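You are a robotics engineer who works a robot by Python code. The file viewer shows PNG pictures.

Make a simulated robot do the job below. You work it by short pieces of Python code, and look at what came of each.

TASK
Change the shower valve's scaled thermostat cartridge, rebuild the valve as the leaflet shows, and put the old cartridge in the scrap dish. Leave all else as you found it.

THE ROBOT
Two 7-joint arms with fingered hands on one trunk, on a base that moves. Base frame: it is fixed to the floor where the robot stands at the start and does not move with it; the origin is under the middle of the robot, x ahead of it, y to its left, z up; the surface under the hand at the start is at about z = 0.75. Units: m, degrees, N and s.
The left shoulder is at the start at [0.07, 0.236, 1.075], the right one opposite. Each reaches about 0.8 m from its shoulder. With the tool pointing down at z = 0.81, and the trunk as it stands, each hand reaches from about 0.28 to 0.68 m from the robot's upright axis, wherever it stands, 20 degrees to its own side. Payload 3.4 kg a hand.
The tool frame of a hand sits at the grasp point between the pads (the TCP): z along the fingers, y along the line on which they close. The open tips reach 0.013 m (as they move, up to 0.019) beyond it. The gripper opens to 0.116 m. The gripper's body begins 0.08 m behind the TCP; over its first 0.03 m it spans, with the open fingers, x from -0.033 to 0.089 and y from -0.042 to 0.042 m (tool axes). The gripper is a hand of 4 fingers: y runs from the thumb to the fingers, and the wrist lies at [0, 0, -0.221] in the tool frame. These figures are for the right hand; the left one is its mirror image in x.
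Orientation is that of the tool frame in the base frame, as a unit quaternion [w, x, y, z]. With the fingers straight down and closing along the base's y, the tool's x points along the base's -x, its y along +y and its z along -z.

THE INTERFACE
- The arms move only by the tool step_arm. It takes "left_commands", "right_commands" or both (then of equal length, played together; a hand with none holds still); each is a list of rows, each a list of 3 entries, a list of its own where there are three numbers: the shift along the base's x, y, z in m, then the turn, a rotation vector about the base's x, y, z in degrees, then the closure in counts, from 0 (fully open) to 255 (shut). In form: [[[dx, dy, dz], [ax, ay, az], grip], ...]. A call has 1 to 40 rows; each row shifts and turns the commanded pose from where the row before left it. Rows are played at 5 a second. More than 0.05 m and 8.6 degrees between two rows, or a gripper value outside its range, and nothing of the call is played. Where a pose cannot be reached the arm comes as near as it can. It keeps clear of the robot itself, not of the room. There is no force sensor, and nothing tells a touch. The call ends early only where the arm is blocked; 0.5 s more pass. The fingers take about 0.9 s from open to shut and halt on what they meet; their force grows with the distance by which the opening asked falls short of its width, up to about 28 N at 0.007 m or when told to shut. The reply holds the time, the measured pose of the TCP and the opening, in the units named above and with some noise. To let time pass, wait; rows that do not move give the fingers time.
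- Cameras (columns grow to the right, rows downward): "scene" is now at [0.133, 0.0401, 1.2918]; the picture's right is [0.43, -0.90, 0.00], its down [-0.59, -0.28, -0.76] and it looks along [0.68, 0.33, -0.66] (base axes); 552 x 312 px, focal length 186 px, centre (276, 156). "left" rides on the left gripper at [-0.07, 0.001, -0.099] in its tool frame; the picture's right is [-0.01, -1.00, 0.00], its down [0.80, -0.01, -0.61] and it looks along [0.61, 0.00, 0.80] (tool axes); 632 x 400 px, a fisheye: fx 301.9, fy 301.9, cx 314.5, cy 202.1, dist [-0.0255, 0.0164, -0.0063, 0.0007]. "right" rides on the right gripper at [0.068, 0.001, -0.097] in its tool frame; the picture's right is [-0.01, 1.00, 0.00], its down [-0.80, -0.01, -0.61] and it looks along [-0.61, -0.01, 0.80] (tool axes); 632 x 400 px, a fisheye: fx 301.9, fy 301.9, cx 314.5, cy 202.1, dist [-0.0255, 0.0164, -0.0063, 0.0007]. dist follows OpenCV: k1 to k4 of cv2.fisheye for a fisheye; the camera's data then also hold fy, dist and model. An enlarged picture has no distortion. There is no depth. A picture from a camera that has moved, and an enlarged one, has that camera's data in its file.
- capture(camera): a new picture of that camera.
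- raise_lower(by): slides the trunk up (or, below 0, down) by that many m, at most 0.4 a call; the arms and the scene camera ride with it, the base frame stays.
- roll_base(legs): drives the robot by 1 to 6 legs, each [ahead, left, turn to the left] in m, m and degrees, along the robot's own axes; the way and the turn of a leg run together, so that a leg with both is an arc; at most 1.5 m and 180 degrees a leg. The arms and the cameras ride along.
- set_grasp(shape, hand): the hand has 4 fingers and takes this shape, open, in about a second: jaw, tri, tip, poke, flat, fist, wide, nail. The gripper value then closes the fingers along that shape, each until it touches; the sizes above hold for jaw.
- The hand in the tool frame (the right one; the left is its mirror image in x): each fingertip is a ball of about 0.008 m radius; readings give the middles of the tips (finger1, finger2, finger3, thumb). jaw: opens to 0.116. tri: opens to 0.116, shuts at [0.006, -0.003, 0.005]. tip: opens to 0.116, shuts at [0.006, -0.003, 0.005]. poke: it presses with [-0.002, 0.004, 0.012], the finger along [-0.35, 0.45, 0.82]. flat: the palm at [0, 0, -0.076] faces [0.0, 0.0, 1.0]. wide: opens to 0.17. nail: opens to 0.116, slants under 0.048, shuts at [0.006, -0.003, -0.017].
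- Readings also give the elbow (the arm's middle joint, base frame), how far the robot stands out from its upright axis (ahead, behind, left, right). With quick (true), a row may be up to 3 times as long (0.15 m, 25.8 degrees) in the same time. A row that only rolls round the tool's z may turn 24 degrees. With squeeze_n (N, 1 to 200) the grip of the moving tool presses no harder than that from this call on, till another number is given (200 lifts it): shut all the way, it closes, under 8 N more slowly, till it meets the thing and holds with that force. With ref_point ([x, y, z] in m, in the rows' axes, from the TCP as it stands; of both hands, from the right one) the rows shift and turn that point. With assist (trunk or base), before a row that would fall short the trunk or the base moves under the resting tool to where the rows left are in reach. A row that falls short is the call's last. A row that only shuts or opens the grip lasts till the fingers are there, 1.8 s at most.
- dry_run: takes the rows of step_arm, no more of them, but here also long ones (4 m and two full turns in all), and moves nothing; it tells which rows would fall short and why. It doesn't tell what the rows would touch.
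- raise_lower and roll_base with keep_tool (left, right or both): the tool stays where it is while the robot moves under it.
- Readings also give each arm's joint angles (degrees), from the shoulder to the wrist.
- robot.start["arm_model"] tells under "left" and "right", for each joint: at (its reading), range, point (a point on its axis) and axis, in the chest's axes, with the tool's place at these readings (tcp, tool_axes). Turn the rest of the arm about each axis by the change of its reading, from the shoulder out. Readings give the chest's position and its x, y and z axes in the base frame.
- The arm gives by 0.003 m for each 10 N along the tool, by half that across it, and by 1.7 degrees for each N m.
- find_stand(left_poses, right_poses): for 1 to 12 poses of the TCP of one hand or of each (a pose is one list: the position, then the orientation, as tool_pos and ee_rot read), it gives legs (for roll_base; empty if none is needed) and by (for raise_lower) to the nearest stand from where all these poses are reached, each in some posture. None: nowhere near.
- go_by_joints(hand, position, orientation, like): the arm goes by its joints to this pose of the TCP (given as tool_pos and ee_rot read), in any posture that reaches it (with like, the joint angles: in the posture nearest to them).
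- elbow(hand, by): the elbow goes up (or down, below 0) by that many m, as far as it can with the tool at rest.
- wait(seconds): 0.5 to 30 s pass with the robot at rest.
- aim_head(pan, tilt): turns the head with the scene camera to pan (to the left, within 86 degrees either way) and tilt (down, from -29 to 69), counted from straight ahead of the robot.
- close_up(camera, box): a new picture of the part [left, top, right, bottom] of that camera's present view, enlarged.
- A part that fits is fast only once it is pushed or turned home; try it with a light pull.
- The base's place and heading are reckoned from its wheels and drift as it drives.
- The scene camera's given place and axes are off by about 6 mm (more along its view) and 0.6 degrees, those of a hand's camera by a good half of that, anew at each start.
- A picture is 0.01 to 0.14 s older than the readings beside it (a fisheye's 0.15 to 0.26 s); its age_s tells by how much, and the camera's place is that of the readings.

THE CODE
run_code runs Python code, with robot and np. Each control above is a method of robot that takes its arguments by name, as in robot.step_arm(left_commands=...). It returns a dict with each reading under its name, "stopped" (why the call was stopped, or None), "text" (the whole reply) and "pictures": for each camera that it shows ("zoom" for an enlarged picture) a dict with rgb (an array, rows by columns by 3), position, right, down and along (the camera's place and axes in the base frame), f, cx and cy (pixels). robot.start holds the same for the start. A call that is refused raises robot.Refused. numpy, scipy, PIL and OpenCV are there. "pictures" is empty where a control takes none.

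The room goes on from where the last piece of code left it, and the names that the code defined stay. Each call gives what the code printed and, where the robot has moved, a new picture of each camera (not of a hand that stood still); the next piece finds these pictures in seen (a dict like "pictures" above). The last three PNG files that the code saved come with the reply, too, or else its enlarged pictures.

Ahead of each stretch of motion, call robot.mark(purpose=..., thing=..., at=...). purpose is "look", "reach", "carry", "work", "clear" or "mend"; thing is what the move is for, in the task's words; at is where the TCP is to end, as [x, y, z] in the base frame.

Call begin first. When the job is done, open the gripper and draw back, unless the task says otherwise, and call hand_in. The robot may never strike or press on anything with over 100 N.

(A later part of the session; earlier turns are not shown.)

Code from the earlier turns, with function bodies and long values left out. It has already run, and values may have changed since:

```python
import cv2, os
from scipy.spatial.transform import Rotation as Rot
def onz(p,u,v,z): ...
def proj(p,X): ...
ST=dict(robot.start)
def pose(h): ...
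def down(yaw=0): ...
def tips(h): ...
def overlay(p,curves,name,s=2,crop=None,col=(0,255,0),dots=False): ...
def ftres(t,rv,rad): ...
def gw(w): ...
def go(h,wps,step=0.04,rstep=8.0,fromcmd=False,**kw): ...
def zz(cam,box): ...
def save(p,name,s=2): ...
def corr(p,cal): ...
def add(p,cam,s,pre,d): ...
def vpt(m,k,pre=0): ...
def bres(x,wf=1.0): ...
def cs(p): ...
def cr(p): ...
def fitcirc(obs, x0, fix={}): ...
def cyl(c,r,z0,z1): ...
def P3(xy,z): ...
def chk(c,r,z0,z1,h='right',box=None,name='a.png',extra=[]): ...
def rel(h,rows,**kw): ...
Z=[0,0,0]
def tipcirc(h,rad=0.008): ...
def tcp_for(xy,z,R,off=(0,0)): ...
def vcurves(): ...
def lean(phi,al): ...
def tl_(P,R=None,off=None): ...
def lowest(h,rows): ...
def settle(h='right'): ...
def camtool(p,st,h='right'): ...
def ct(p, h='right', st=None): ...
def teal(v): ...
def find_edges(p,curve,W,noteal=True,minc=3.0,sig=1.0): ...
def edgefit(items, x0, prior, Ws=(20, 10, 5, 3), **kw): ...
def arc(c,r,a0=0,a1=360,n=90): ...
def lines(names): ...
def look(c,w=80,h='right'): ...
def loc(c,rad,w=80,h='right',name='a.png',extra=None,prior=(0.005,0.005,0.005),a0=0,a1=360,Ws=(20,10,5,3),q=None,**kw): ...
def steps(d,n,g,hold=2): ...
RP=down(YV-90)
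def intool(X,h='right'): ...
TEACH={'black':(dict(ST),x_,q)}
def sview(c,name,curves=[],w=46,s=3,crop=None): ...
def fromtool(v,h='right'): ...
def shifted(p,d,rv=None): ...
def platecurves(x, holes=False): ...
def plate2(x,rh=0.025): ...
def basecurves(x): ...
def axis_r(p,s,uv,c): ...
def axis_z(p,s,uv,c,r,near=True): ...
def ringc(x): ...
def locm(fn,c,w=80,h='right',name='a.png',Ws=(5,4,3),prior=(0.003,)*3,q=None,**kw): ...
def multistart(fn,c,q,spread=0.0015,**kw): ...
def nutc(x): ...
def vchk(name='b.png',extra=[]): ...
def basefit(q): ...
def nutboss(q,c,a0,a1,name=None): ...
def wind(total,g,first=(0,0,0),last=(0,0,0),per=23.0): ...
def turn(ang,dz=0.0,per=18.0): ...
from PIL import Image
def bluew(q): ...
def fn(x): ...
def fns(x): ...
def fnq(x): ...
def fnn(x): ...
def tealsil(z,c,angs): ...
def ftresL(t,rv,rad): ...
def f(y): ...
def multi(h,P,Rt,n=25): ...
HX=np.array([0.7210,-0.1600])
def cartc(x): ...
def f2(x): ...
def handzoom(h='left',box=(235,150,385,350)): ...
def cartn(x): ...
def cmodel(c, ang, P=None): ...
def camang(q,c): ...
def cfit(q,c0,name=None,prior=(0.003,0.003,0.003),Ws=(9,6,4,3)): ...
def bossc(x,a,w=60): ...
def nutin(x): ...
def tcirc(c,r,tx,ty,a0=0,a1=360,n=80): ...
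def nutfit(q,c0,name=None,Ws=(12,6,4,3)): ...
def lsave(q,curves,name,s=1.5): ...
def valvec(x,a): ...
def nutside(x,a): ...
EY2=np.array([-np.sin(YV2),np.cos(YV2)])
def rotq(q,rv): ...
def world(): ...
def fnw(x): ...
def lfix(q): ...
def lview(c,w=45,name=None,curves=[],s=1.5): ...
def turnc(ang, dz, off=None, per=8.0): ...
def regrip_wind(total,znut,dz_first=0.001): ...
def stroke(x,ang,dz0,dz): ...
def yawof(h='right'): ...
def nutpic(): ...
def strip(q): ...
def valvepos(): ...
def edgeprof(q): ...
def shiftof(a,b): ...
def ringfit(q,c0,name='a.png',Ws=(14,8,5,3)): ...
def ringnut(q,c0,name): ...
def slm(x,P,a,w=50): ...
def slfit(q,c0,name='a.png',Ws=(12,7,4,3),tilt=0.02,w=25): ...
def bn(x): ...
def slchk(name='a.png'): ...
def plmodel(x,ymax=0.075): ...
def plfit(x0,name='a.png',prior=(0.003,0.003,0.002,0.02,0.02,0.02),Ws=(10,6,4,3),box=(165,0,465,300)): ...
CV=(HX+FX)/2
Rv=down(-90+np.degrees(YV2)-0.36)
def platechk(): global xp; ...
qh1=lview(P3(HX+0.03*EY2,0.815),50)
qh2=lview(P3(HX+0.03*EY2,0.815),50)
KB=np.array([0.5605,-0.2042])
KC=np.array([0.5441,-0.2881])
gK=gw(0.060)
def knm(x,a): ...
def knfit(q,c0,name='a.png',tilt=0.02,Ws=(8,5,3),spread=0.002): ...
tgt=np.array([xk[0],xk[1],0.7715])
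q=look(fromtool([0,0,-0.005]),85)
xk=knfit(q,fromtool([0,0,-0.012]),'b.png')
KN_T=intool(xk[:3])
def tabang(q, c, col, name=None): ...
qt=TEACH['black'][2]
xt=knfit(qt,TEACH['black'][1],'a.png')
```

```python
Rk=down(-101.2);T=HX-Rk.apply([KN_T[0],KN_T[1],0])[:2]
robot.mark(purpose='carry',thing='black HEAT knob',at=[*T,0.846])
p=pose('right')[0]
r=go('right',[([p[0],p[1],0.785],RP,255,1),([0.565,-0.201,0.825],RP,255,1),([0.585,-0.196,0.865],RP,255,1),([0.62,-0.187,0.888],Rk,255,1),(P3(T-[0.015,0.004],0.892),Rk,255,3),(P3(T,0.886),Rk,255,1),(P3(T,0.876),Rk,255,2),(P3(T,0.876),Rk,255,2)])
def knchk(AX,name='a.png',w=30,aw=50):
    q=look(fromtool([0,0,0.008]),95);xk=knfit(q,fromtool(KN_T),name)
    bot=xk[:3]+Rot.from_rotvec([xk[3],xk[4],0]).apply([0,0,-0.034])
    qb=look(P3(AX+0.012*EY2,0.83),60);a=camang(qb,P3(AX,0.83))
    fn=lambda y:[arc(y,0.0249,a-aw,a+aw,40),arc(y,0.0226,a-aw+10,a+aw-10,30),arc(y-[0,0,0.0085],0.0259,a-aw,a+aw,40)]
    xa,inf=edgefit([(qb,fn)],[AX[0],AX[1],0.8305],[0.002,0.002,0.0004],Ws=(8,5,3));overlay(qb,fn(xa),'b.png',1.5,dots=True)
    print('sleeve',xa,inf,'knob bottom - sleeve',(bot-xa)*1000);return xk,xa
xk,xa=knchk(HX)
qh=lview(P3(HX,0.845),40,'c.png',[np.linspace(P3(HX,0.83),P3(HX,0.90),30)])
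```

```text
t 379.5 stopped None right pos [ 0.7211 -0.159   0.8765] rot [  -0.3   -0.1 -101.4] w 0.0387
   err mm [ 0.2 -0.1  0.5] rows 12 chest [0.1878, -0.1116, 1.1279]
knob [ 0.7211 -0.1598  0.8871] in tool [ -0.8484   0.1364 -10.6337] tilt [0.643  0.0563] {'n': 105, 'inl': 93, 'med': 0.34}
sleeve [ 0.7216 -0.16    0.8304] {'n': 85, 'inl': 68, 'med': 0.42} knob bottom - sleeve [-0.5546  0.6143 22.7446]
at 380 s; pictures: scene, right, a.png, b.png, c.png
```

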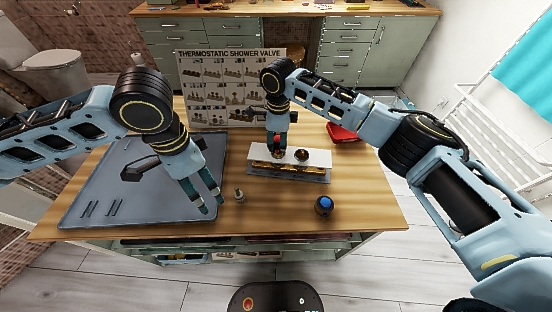

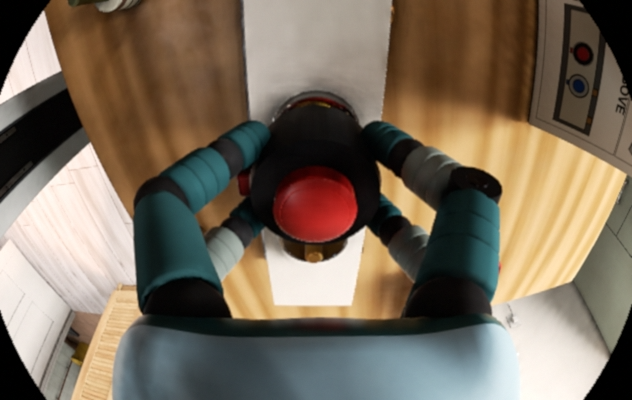

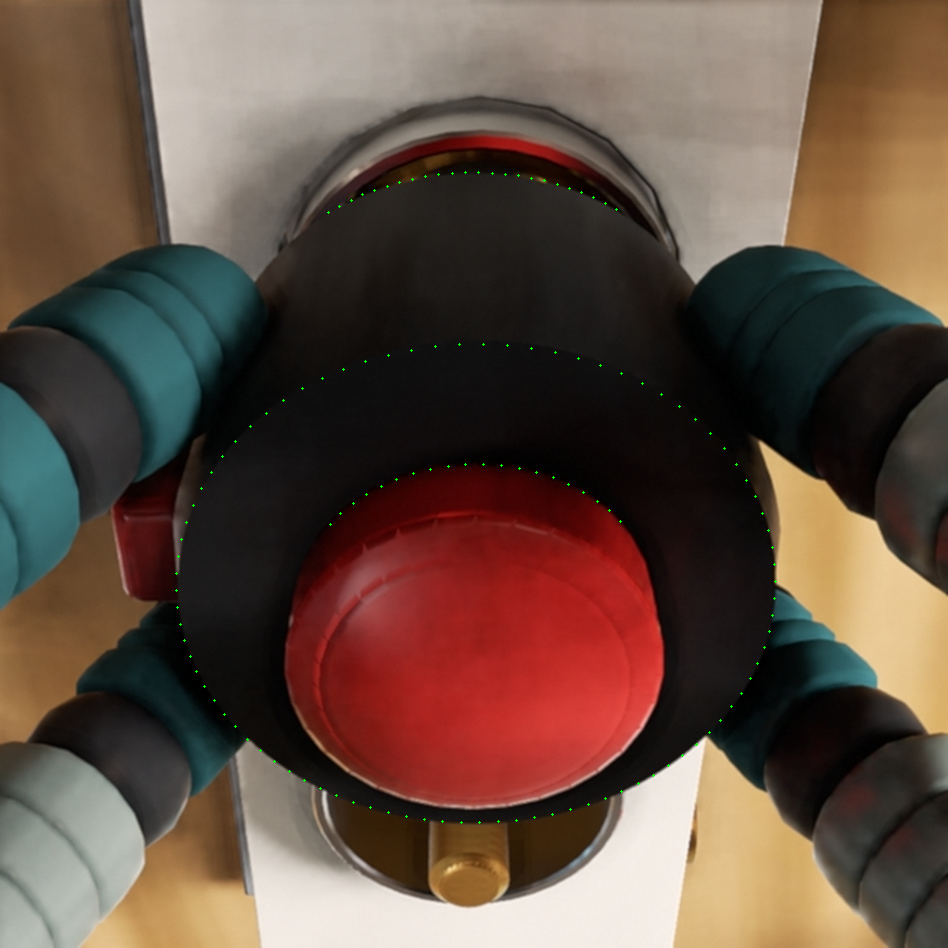

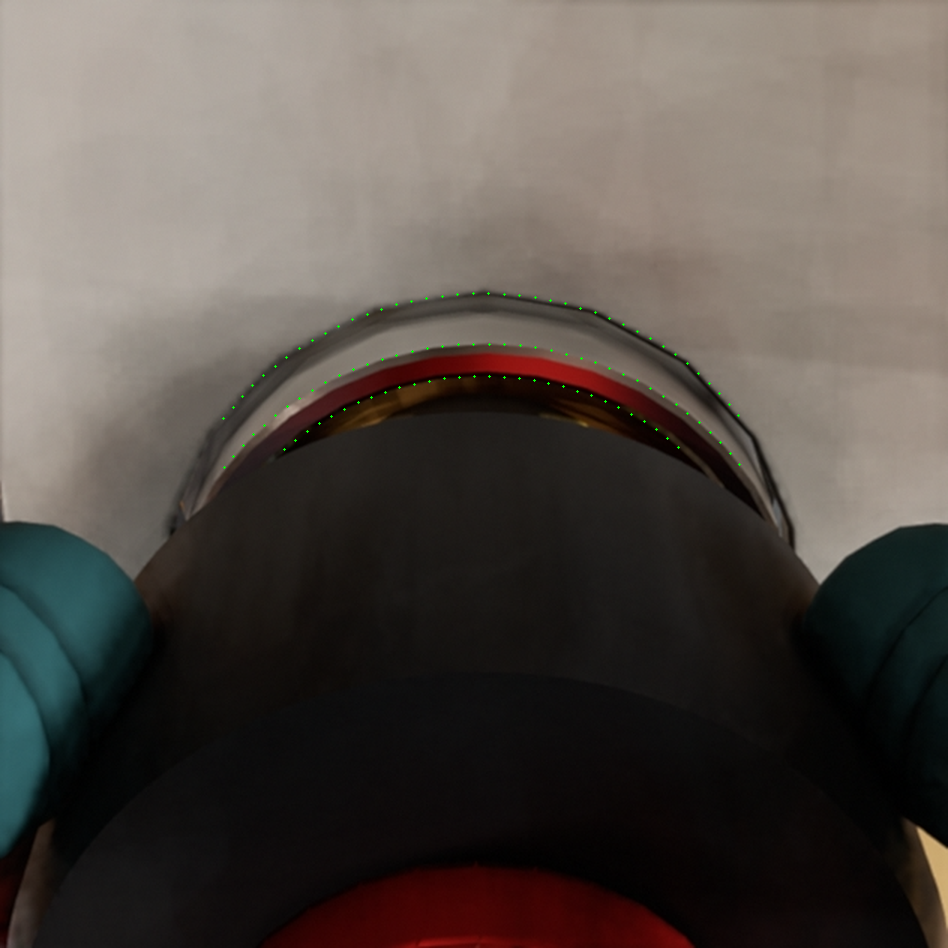

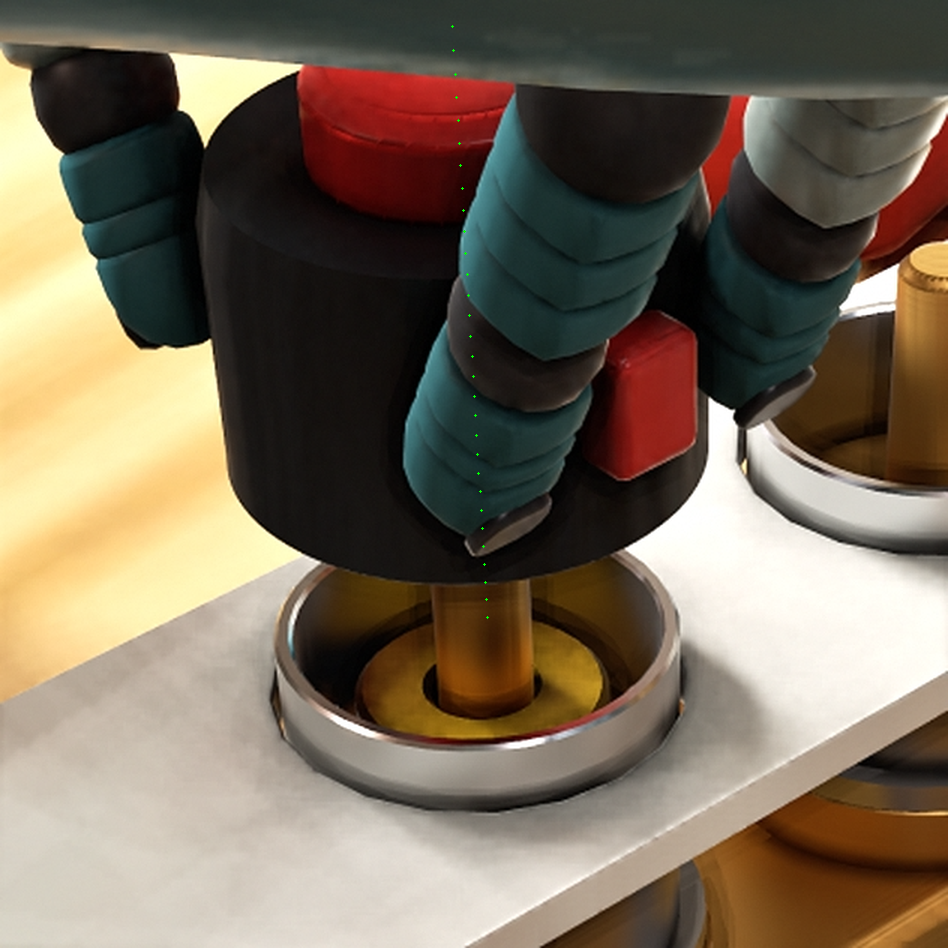

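```python
r=rel('right',[[[0,-0.0006,-0.003],Z,255]]+[[[0,0,-0.0025],Z,255]]*4+[[[0,0,-0.0035],Z,255]]*2+[[Z,Z,255]]*2)
q=look(fromtool([0,0,0.008]),95);xk=knfit(q,fromtool(KN_T))
qh=lview(P3(HX,0.84),35,'c.png',[])
```

```text
t 381.9 stopped None right pos [ 0.7203 -0.1585  0.8569] rot [  -0.1   -0.1 -101.4] w 0.0384
knob [ 0.7203 -0.1595  0.8674] in tool [ -1.0249   0.166  -10.4521] tilt [ 0.6594 -0.176 ] {'n': 109, 'inl': 98, 'med': 0.28}
at 382 s; pictures: scene, right, a.png, c.png
```

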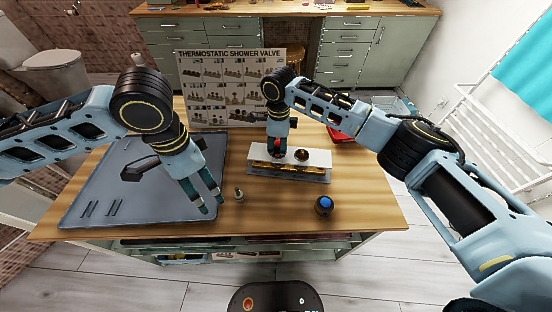

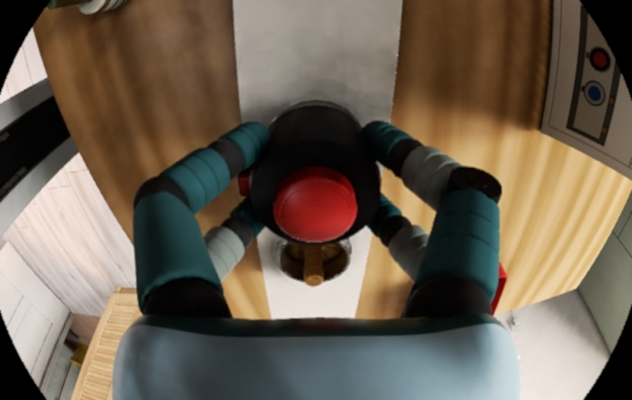

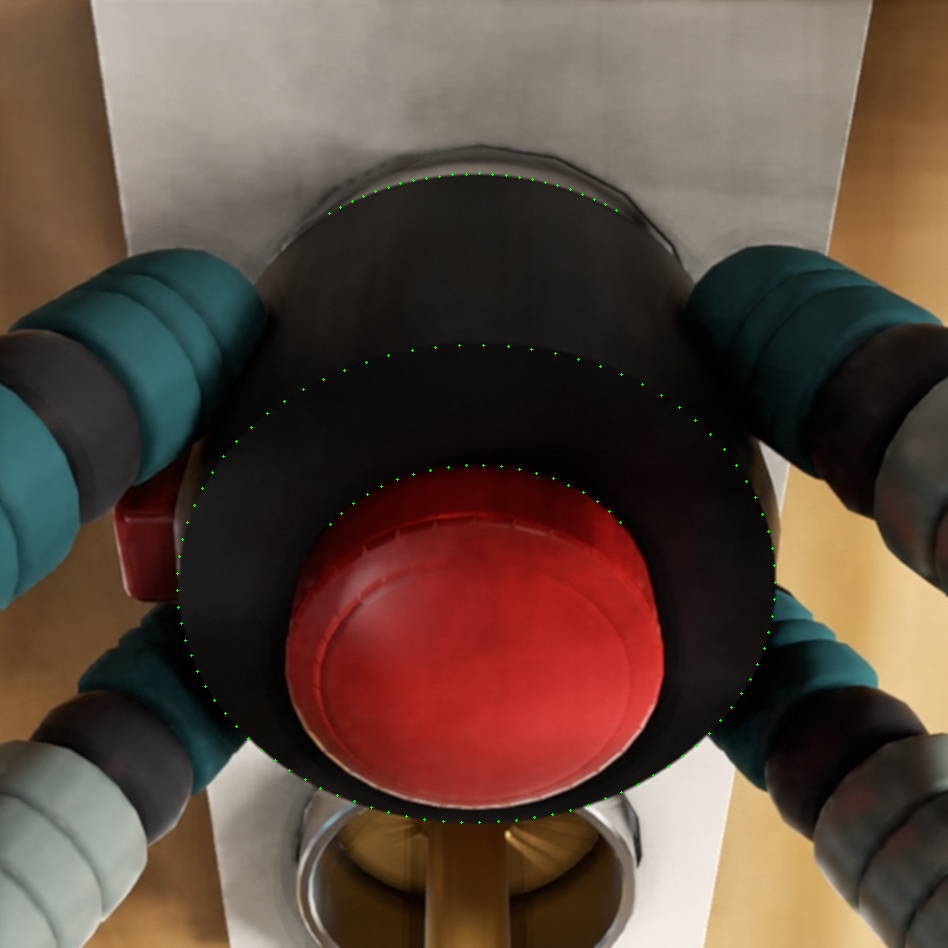

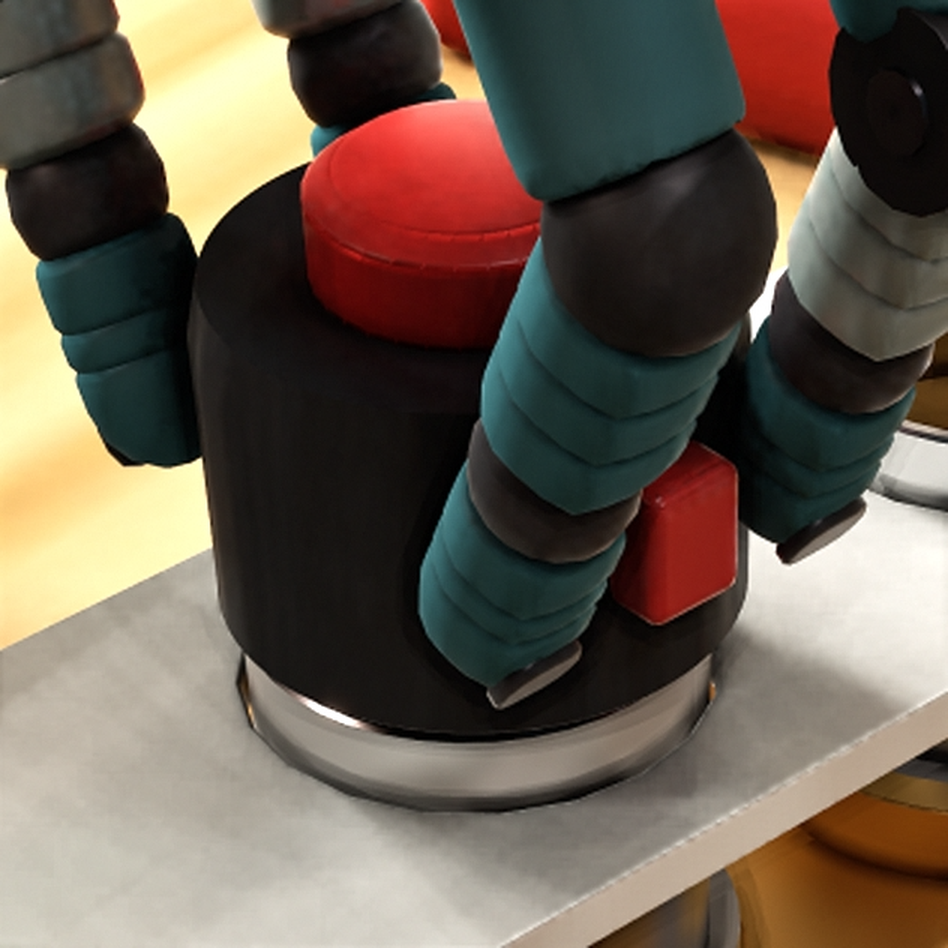

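```python
r=rel('right',[[[0.0003,-0.0003,-0.002],Z,255]]+[[[0,0,-0.002],Z,255]]*3+[[Z,Z,255]]*2)
q=look(fromtool([0,0,0.008]),95);xk=knfit(q,fromtool(KN_T));qh0=lview(P3(HX,0.84),35)
robot.mark(purpose='work',thing='black HEAT knob (push home)',at=[*HX,0.846])
r=rel('right',[[[0,0,-0.0018],Z,255]]*4+[[Z,Z,255]]*2,squeeze_n=15)
q=look(fromtool([0,0,0.008]),95);xk=knfit(q,fromtool(KN_T));print(ST['right_fingertips'])
qh=lview(P3(HX,0.84),35);Image.fromarray(np.hstack([qh0['rgb'][::-1,::-1],qh['rgb'][::-1,::-1]])).resize((1896,948),Image.LANCZOS).save('c.png')
```

```text
t 383.8 stopped None right pos [ 0.722  -0.1598  0.85  ] rot [  -0.1   -0.1 -101.4] w 0.0332
knob [ 0.7217 -0.1602  0.8601] in tool [ -0.5063  -0.2395 -10.1459] tilt [0.0263 0.2044] {'n': 95, 'inl': 92, 'med': 0.16}
t 385.6 stopped None right pos [ 0.7205 -0.1591  0.8483] rot [   0.1   -0.3 -101.4] w 0.0334
knob [ 0.7207 -0.1596  0.8595] in tool [ -0.4352   0.3335 -11.248 ] tilt [0.3917 0.1975] {'n': 96, 'inl': 86, 'med': 0.18}
[[0.0198, 0.0221, 0.0037], [-0.019, 0.0226, 0.0039], [-0.0188, -0.0234, 0.0048], [0.019, -0.022, 0.003]]
at 386 s; pictures: scene, right, a.png, c.png
```

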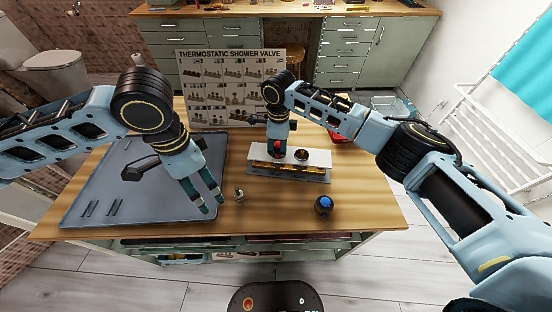

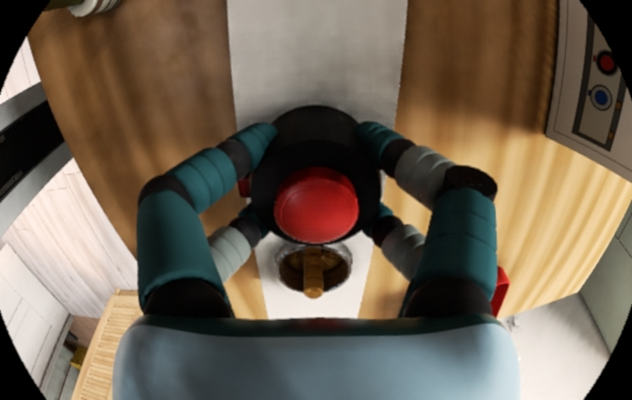

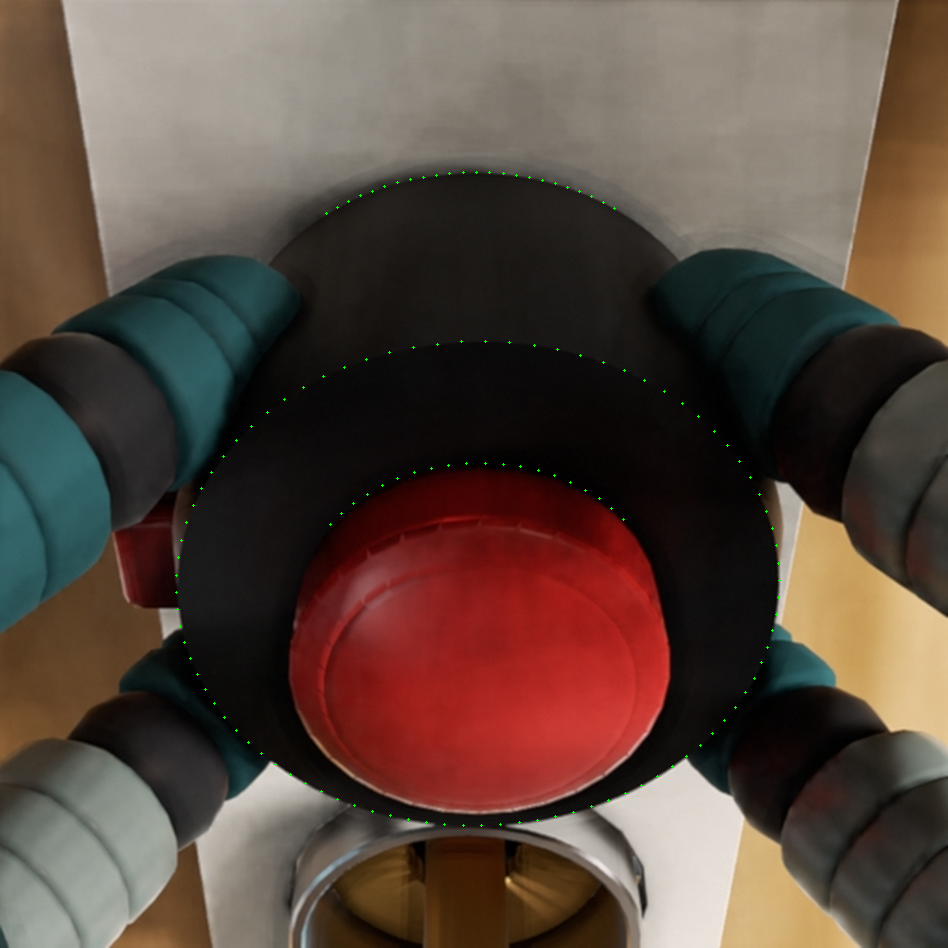

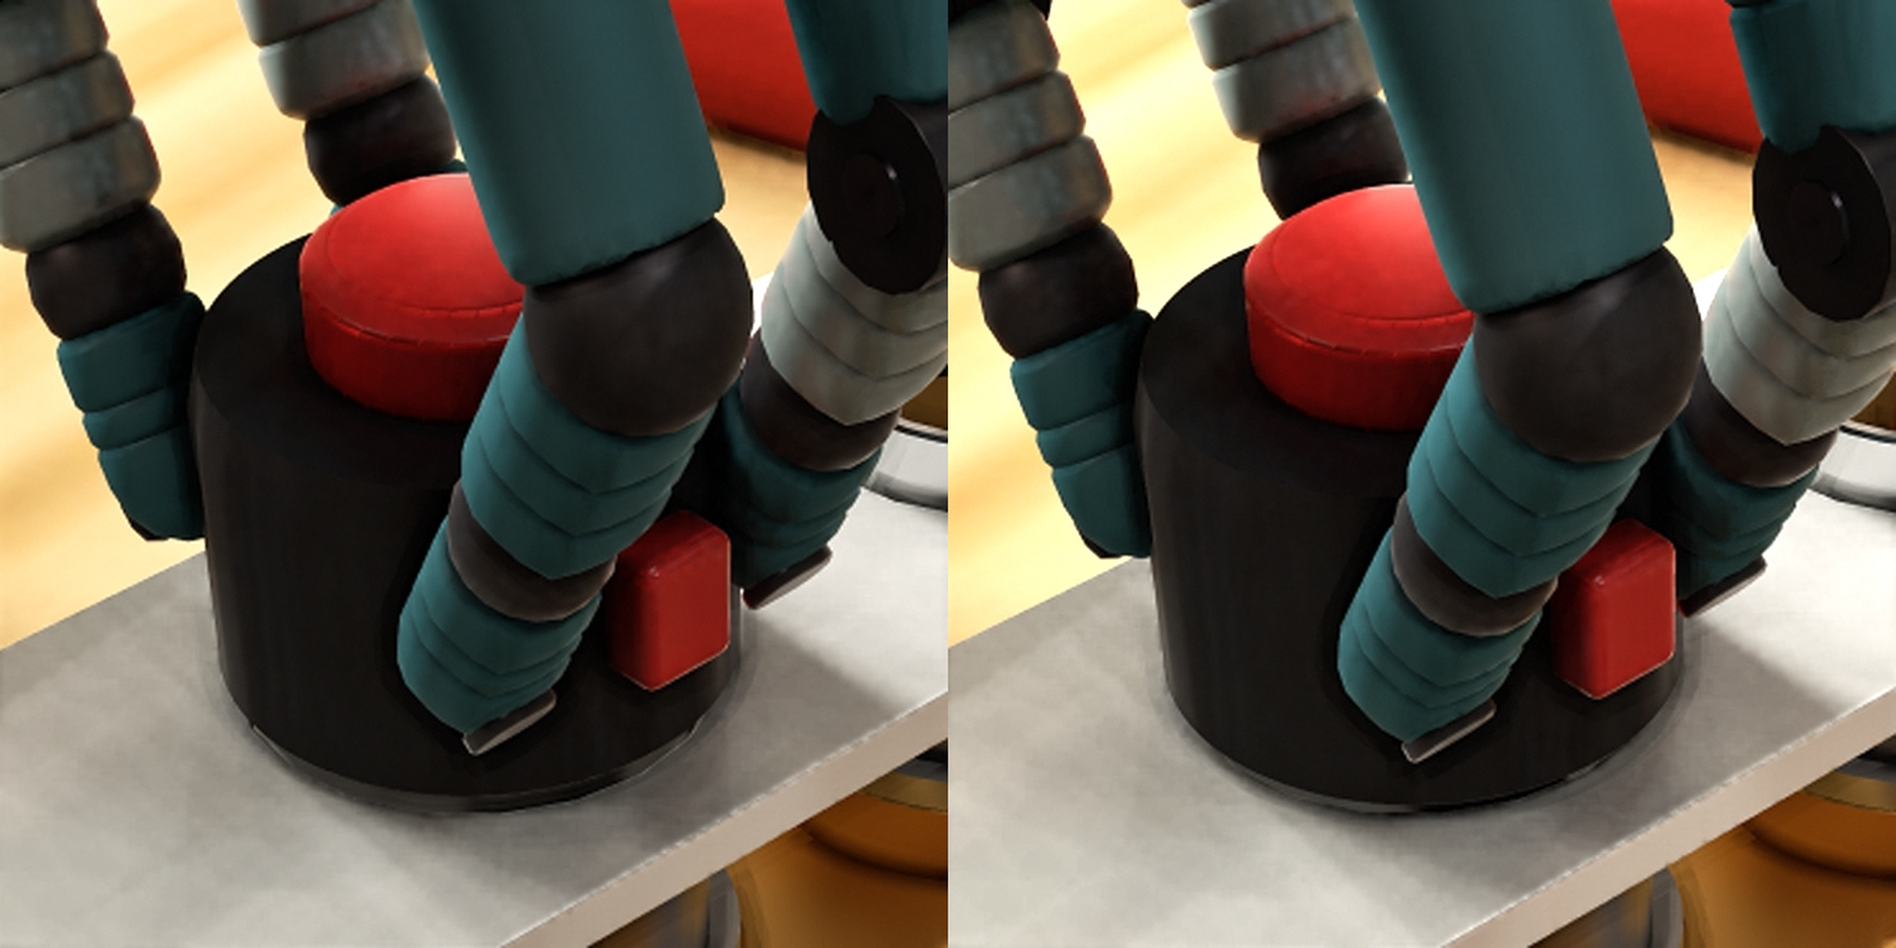

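```python
r=rel('right',[[[0,0,0.0035],Z,255]]*2+[[[0,0,0.0018],Z,255]]+[[Z,Z,255]]*2,squeeze_n=10)
q=look(fromtool([0,0,0.008]),95);xk=knfit(q,fromtool(KN_T));print(ST['right_fingertips'])
qh0=qh;qh=lview(P3(HX,0.84),35);Image.fromarray(np.hstack([qh0['rgb'][::-1,::-1],qh['rgb'][::-1,::-1]])).resize((1896,948),Image.LANCZOS).save('c.png')
```

```text
t 387.3 stopped None right pos [ 0.7203 -0.1594  0.8495] rot [  -0.1   -0.1 -101.4] w 0.033
knob [ 0.72   -0.1597  0.8595] in tool [ -0.4245  -0.2542 -10.0152] tilt [0.363  0.2363] {'n': 98, 'inl': 88, 'med': 0.18}
[[0.0198, 0.0221, 0.0037], [-0.019, 0.0226, 0.0039], [-0.0191, -0.0241, 0.0043], [0.0183, -0.0229, 0.004]]
at 387 s; pictures: scene, a.png, c.png
```

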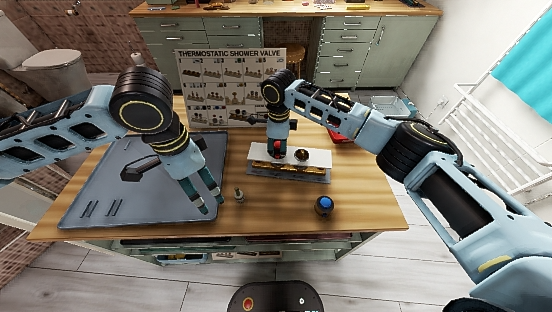

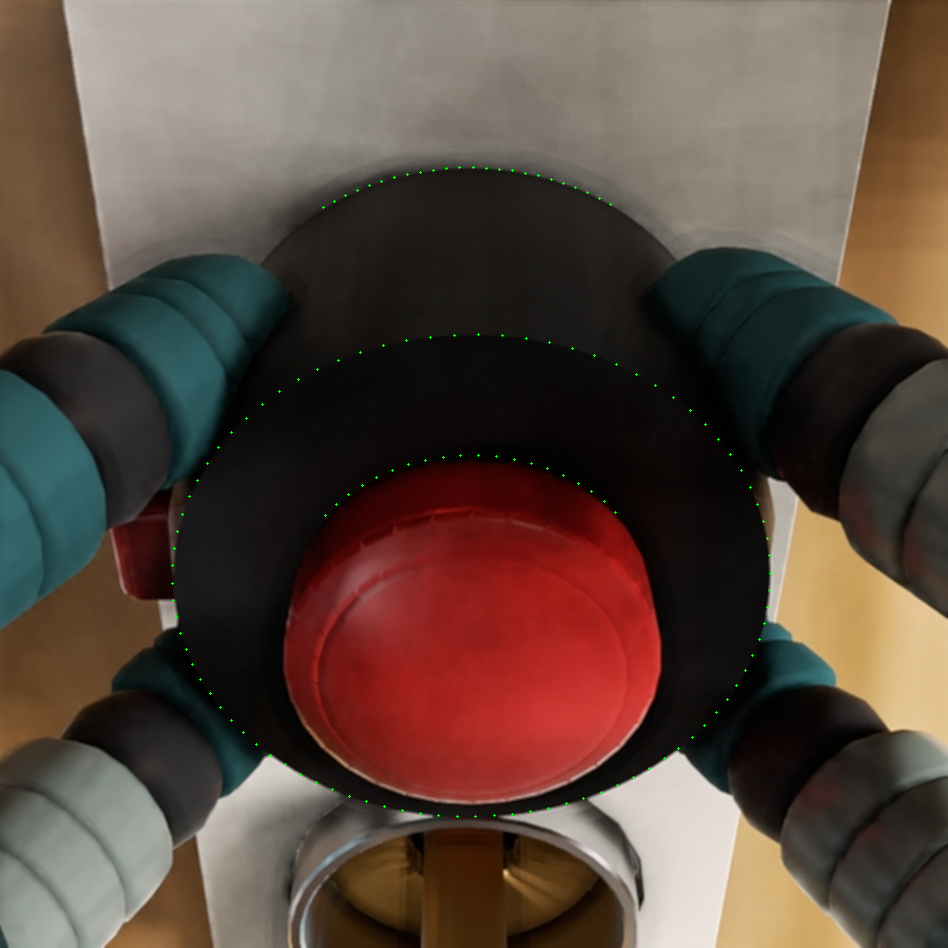

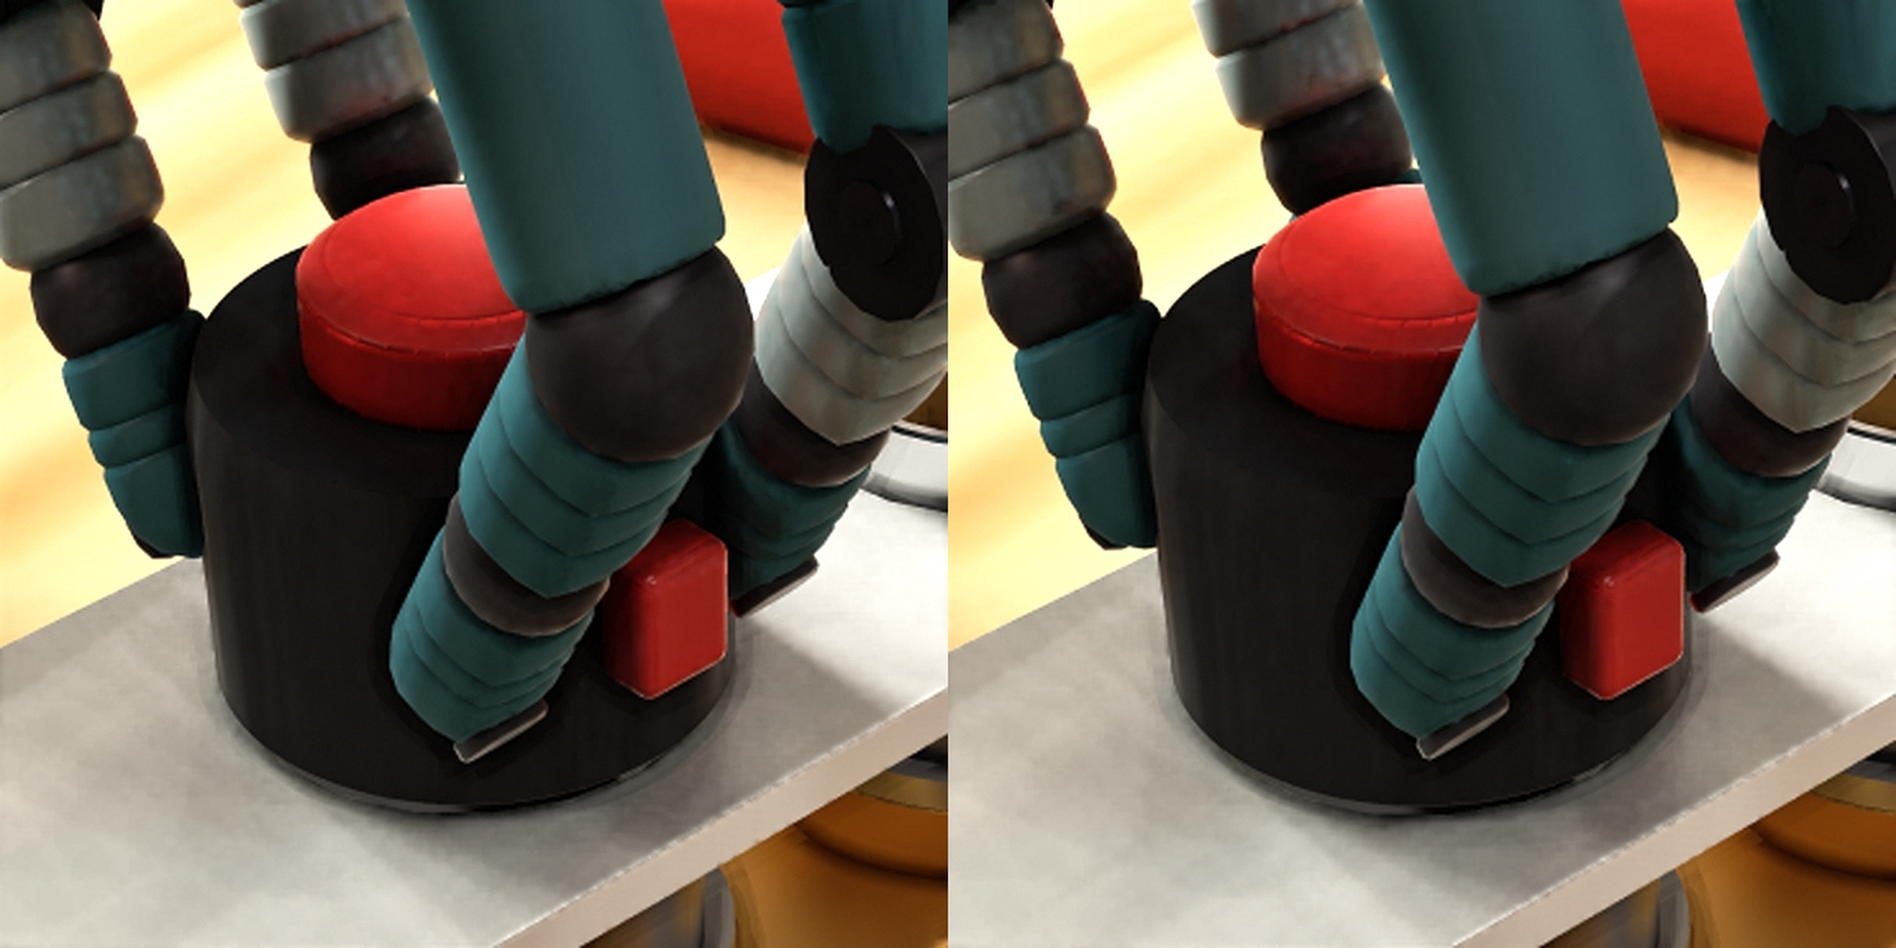

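```python
r=rel('right',[[[0,0,0.0013],Z,255]]+[[Z,Z,255]]*2)
q=look(fromtool([0,0,0.008]),95);xk=knfit(q,fromtool(KN_T))
qh0=qh;qh=lview(P3(HX,0.84),35);Image.fromarray(np.hstack([qh0['rgb'][::-1,::-1],qh['rgb'][::-1,::-1]])).resize((1896,948),Image.LANCZOS).save('c.png')
```

```text
t 388.5 stopped None right pos [ 0.7204 -0.1594  0.8499] rot [  -0.1   -0.1 -101.4] w 0.0326
knob [ 0.72   -0.1597  0.8595] in tool [-0.4356 -0.3505 -9.6214] tilt [0.4051 0.1932] {'n': 91, 'inl': 85, 'med': 0.15}
at 389 s; pictures: scene, a.png, c.png
```

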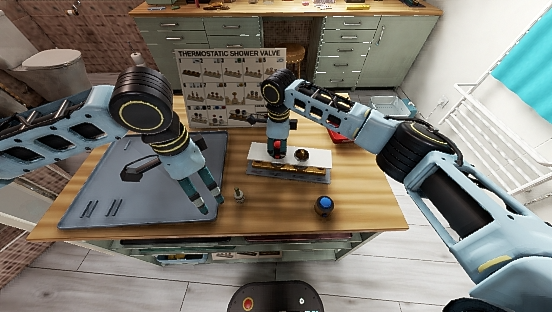

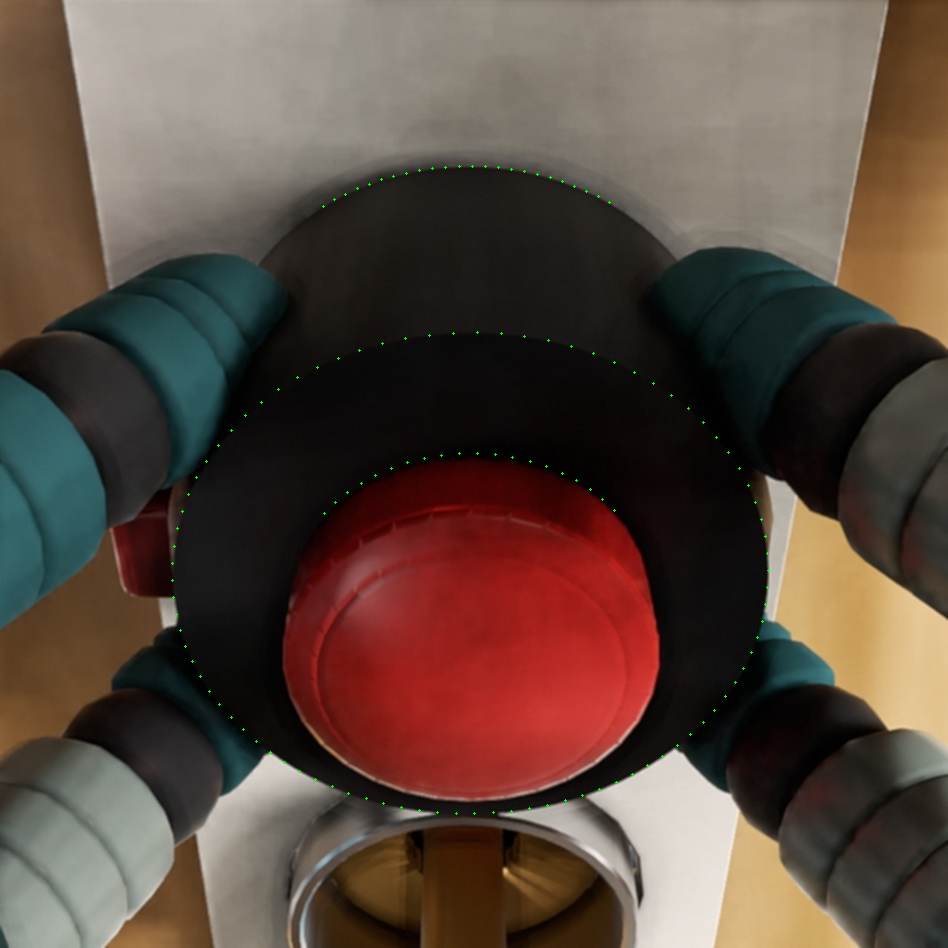

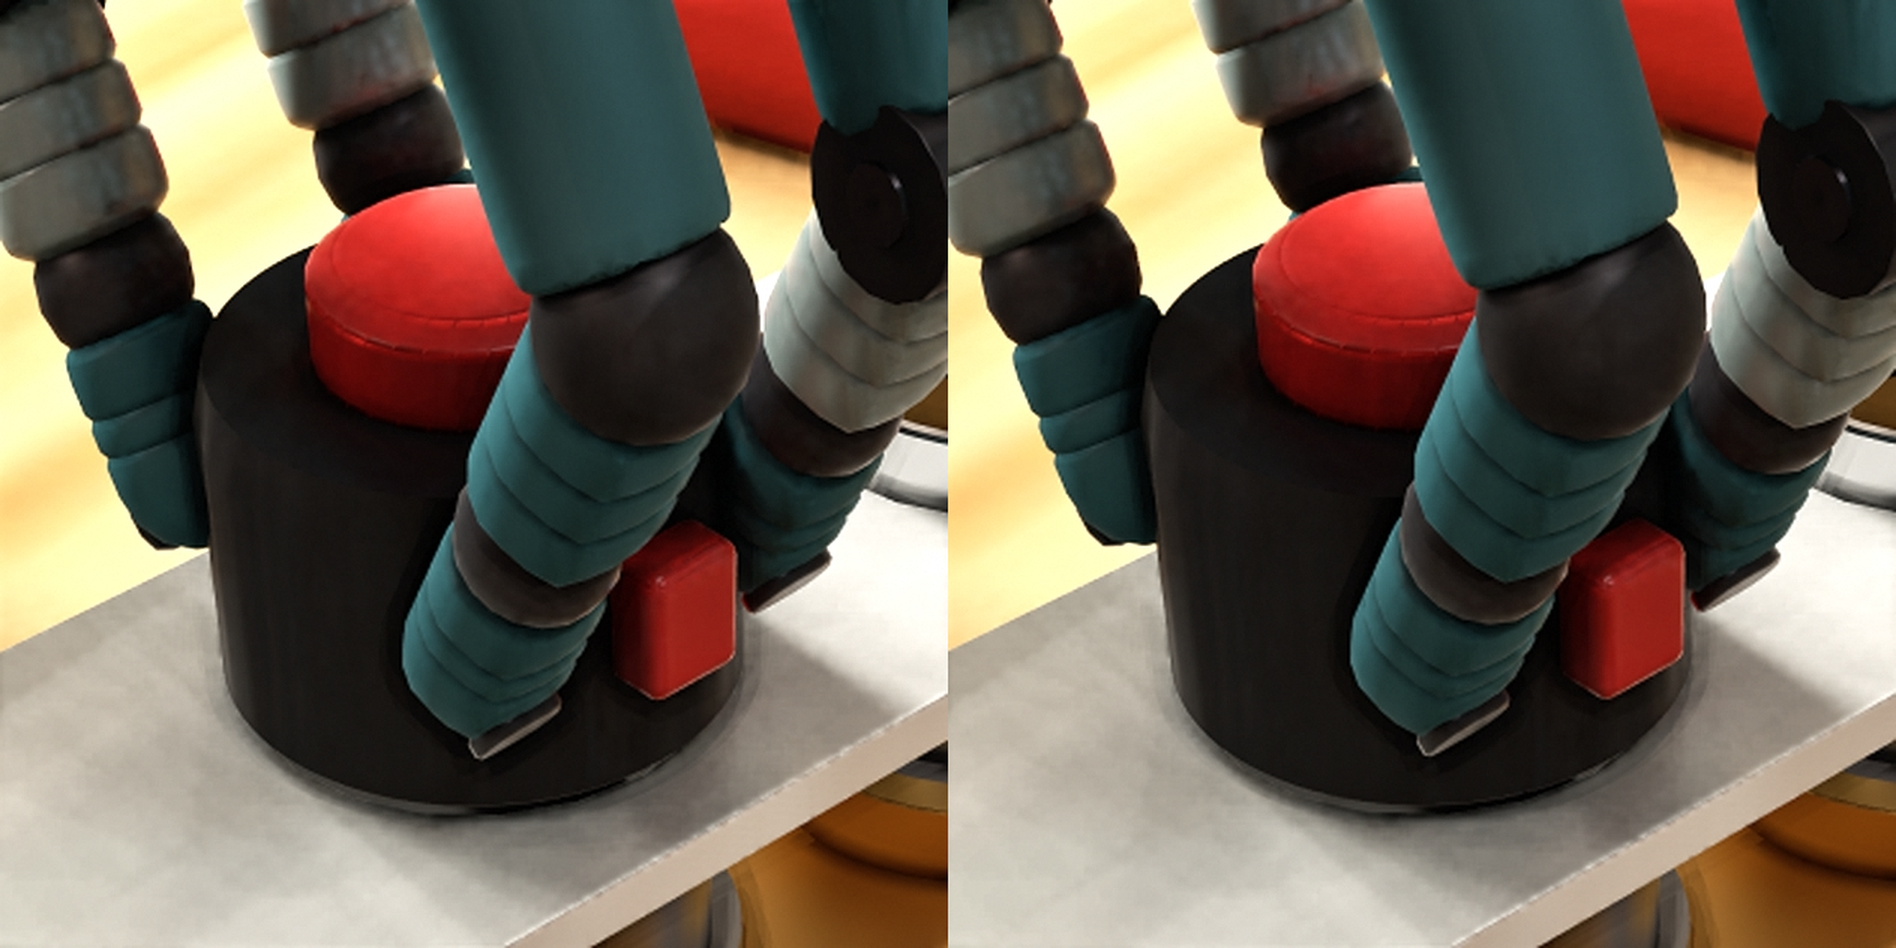

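```python
robot.mark(purpose='clear',thing='black HEAT knob',at=[*HX,0.895])
r=rel('right',[[[0,0,-0.001],Z,255],[Z,Z,gK],[[0,0,0.015],Z,gK]])
robot.mark(purpose='reach',thing='chrome FLOW knob',at=[*KC,0.7725])
r=go('right',[([0.7205,-0.160,0.892],Rk,gK,1),([0.705,-0.171,0.900],Rk,gK,1),([0.60,-0.247,0.885],RP,gK,4),(P3(KC+[0.008,0.006],0.845),RP,gK,2),(P3(KC,0.812),RP,gK,1),(P3(KC,0.812),RP,gK,2)])
q=look(P3(KC,0.78),85);xk=knfit(q,P3(KC,0.783),tilt=0.003);print(tabang(q,xk[:3],'b'))
qt=TEACH['chrome'][2];xt=knfit(qt,TEACH['chrome'][1],None);print('then',tabang(qt,xt[:3],'b'))
qh=lview(P3(CV,0.835),55,'c.png',[])
```

```text
t 390.5 stopped None right pos [ 0.7214 -0.1595  0.866 ] rot [   0.    -0.1 -101.4] w 0.0598
t 392.8 stopped None right pos [ 0.5444 -0.2895  0.8124] rot [   0.4   -0.1 -101.9] w 0.0601
   err mm [ 0.3 -1.4  0.4] rows 11 chest [0.1871, -0.1124, 1.124]
knob [ 0.5459 -0.2882  0.7819] in tool [ 1.5235  1.0169 30.5416] tilt [-0.3734  0.4859] {'n': 131, 'inl': 129, 'med': 0.32}
(177.7, 0.0322)
knob [ 0.7024 -0.2379  0.8598] in tool [ 83.2883 144.1547 -46.3709] tilt [0.3191 0.185 ] {'n': 110, 'inl': 105, 'med': 0.14}
then (178.9, 0.0325)
at 393 s; pictures: scene, right, a.png, c.png
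```

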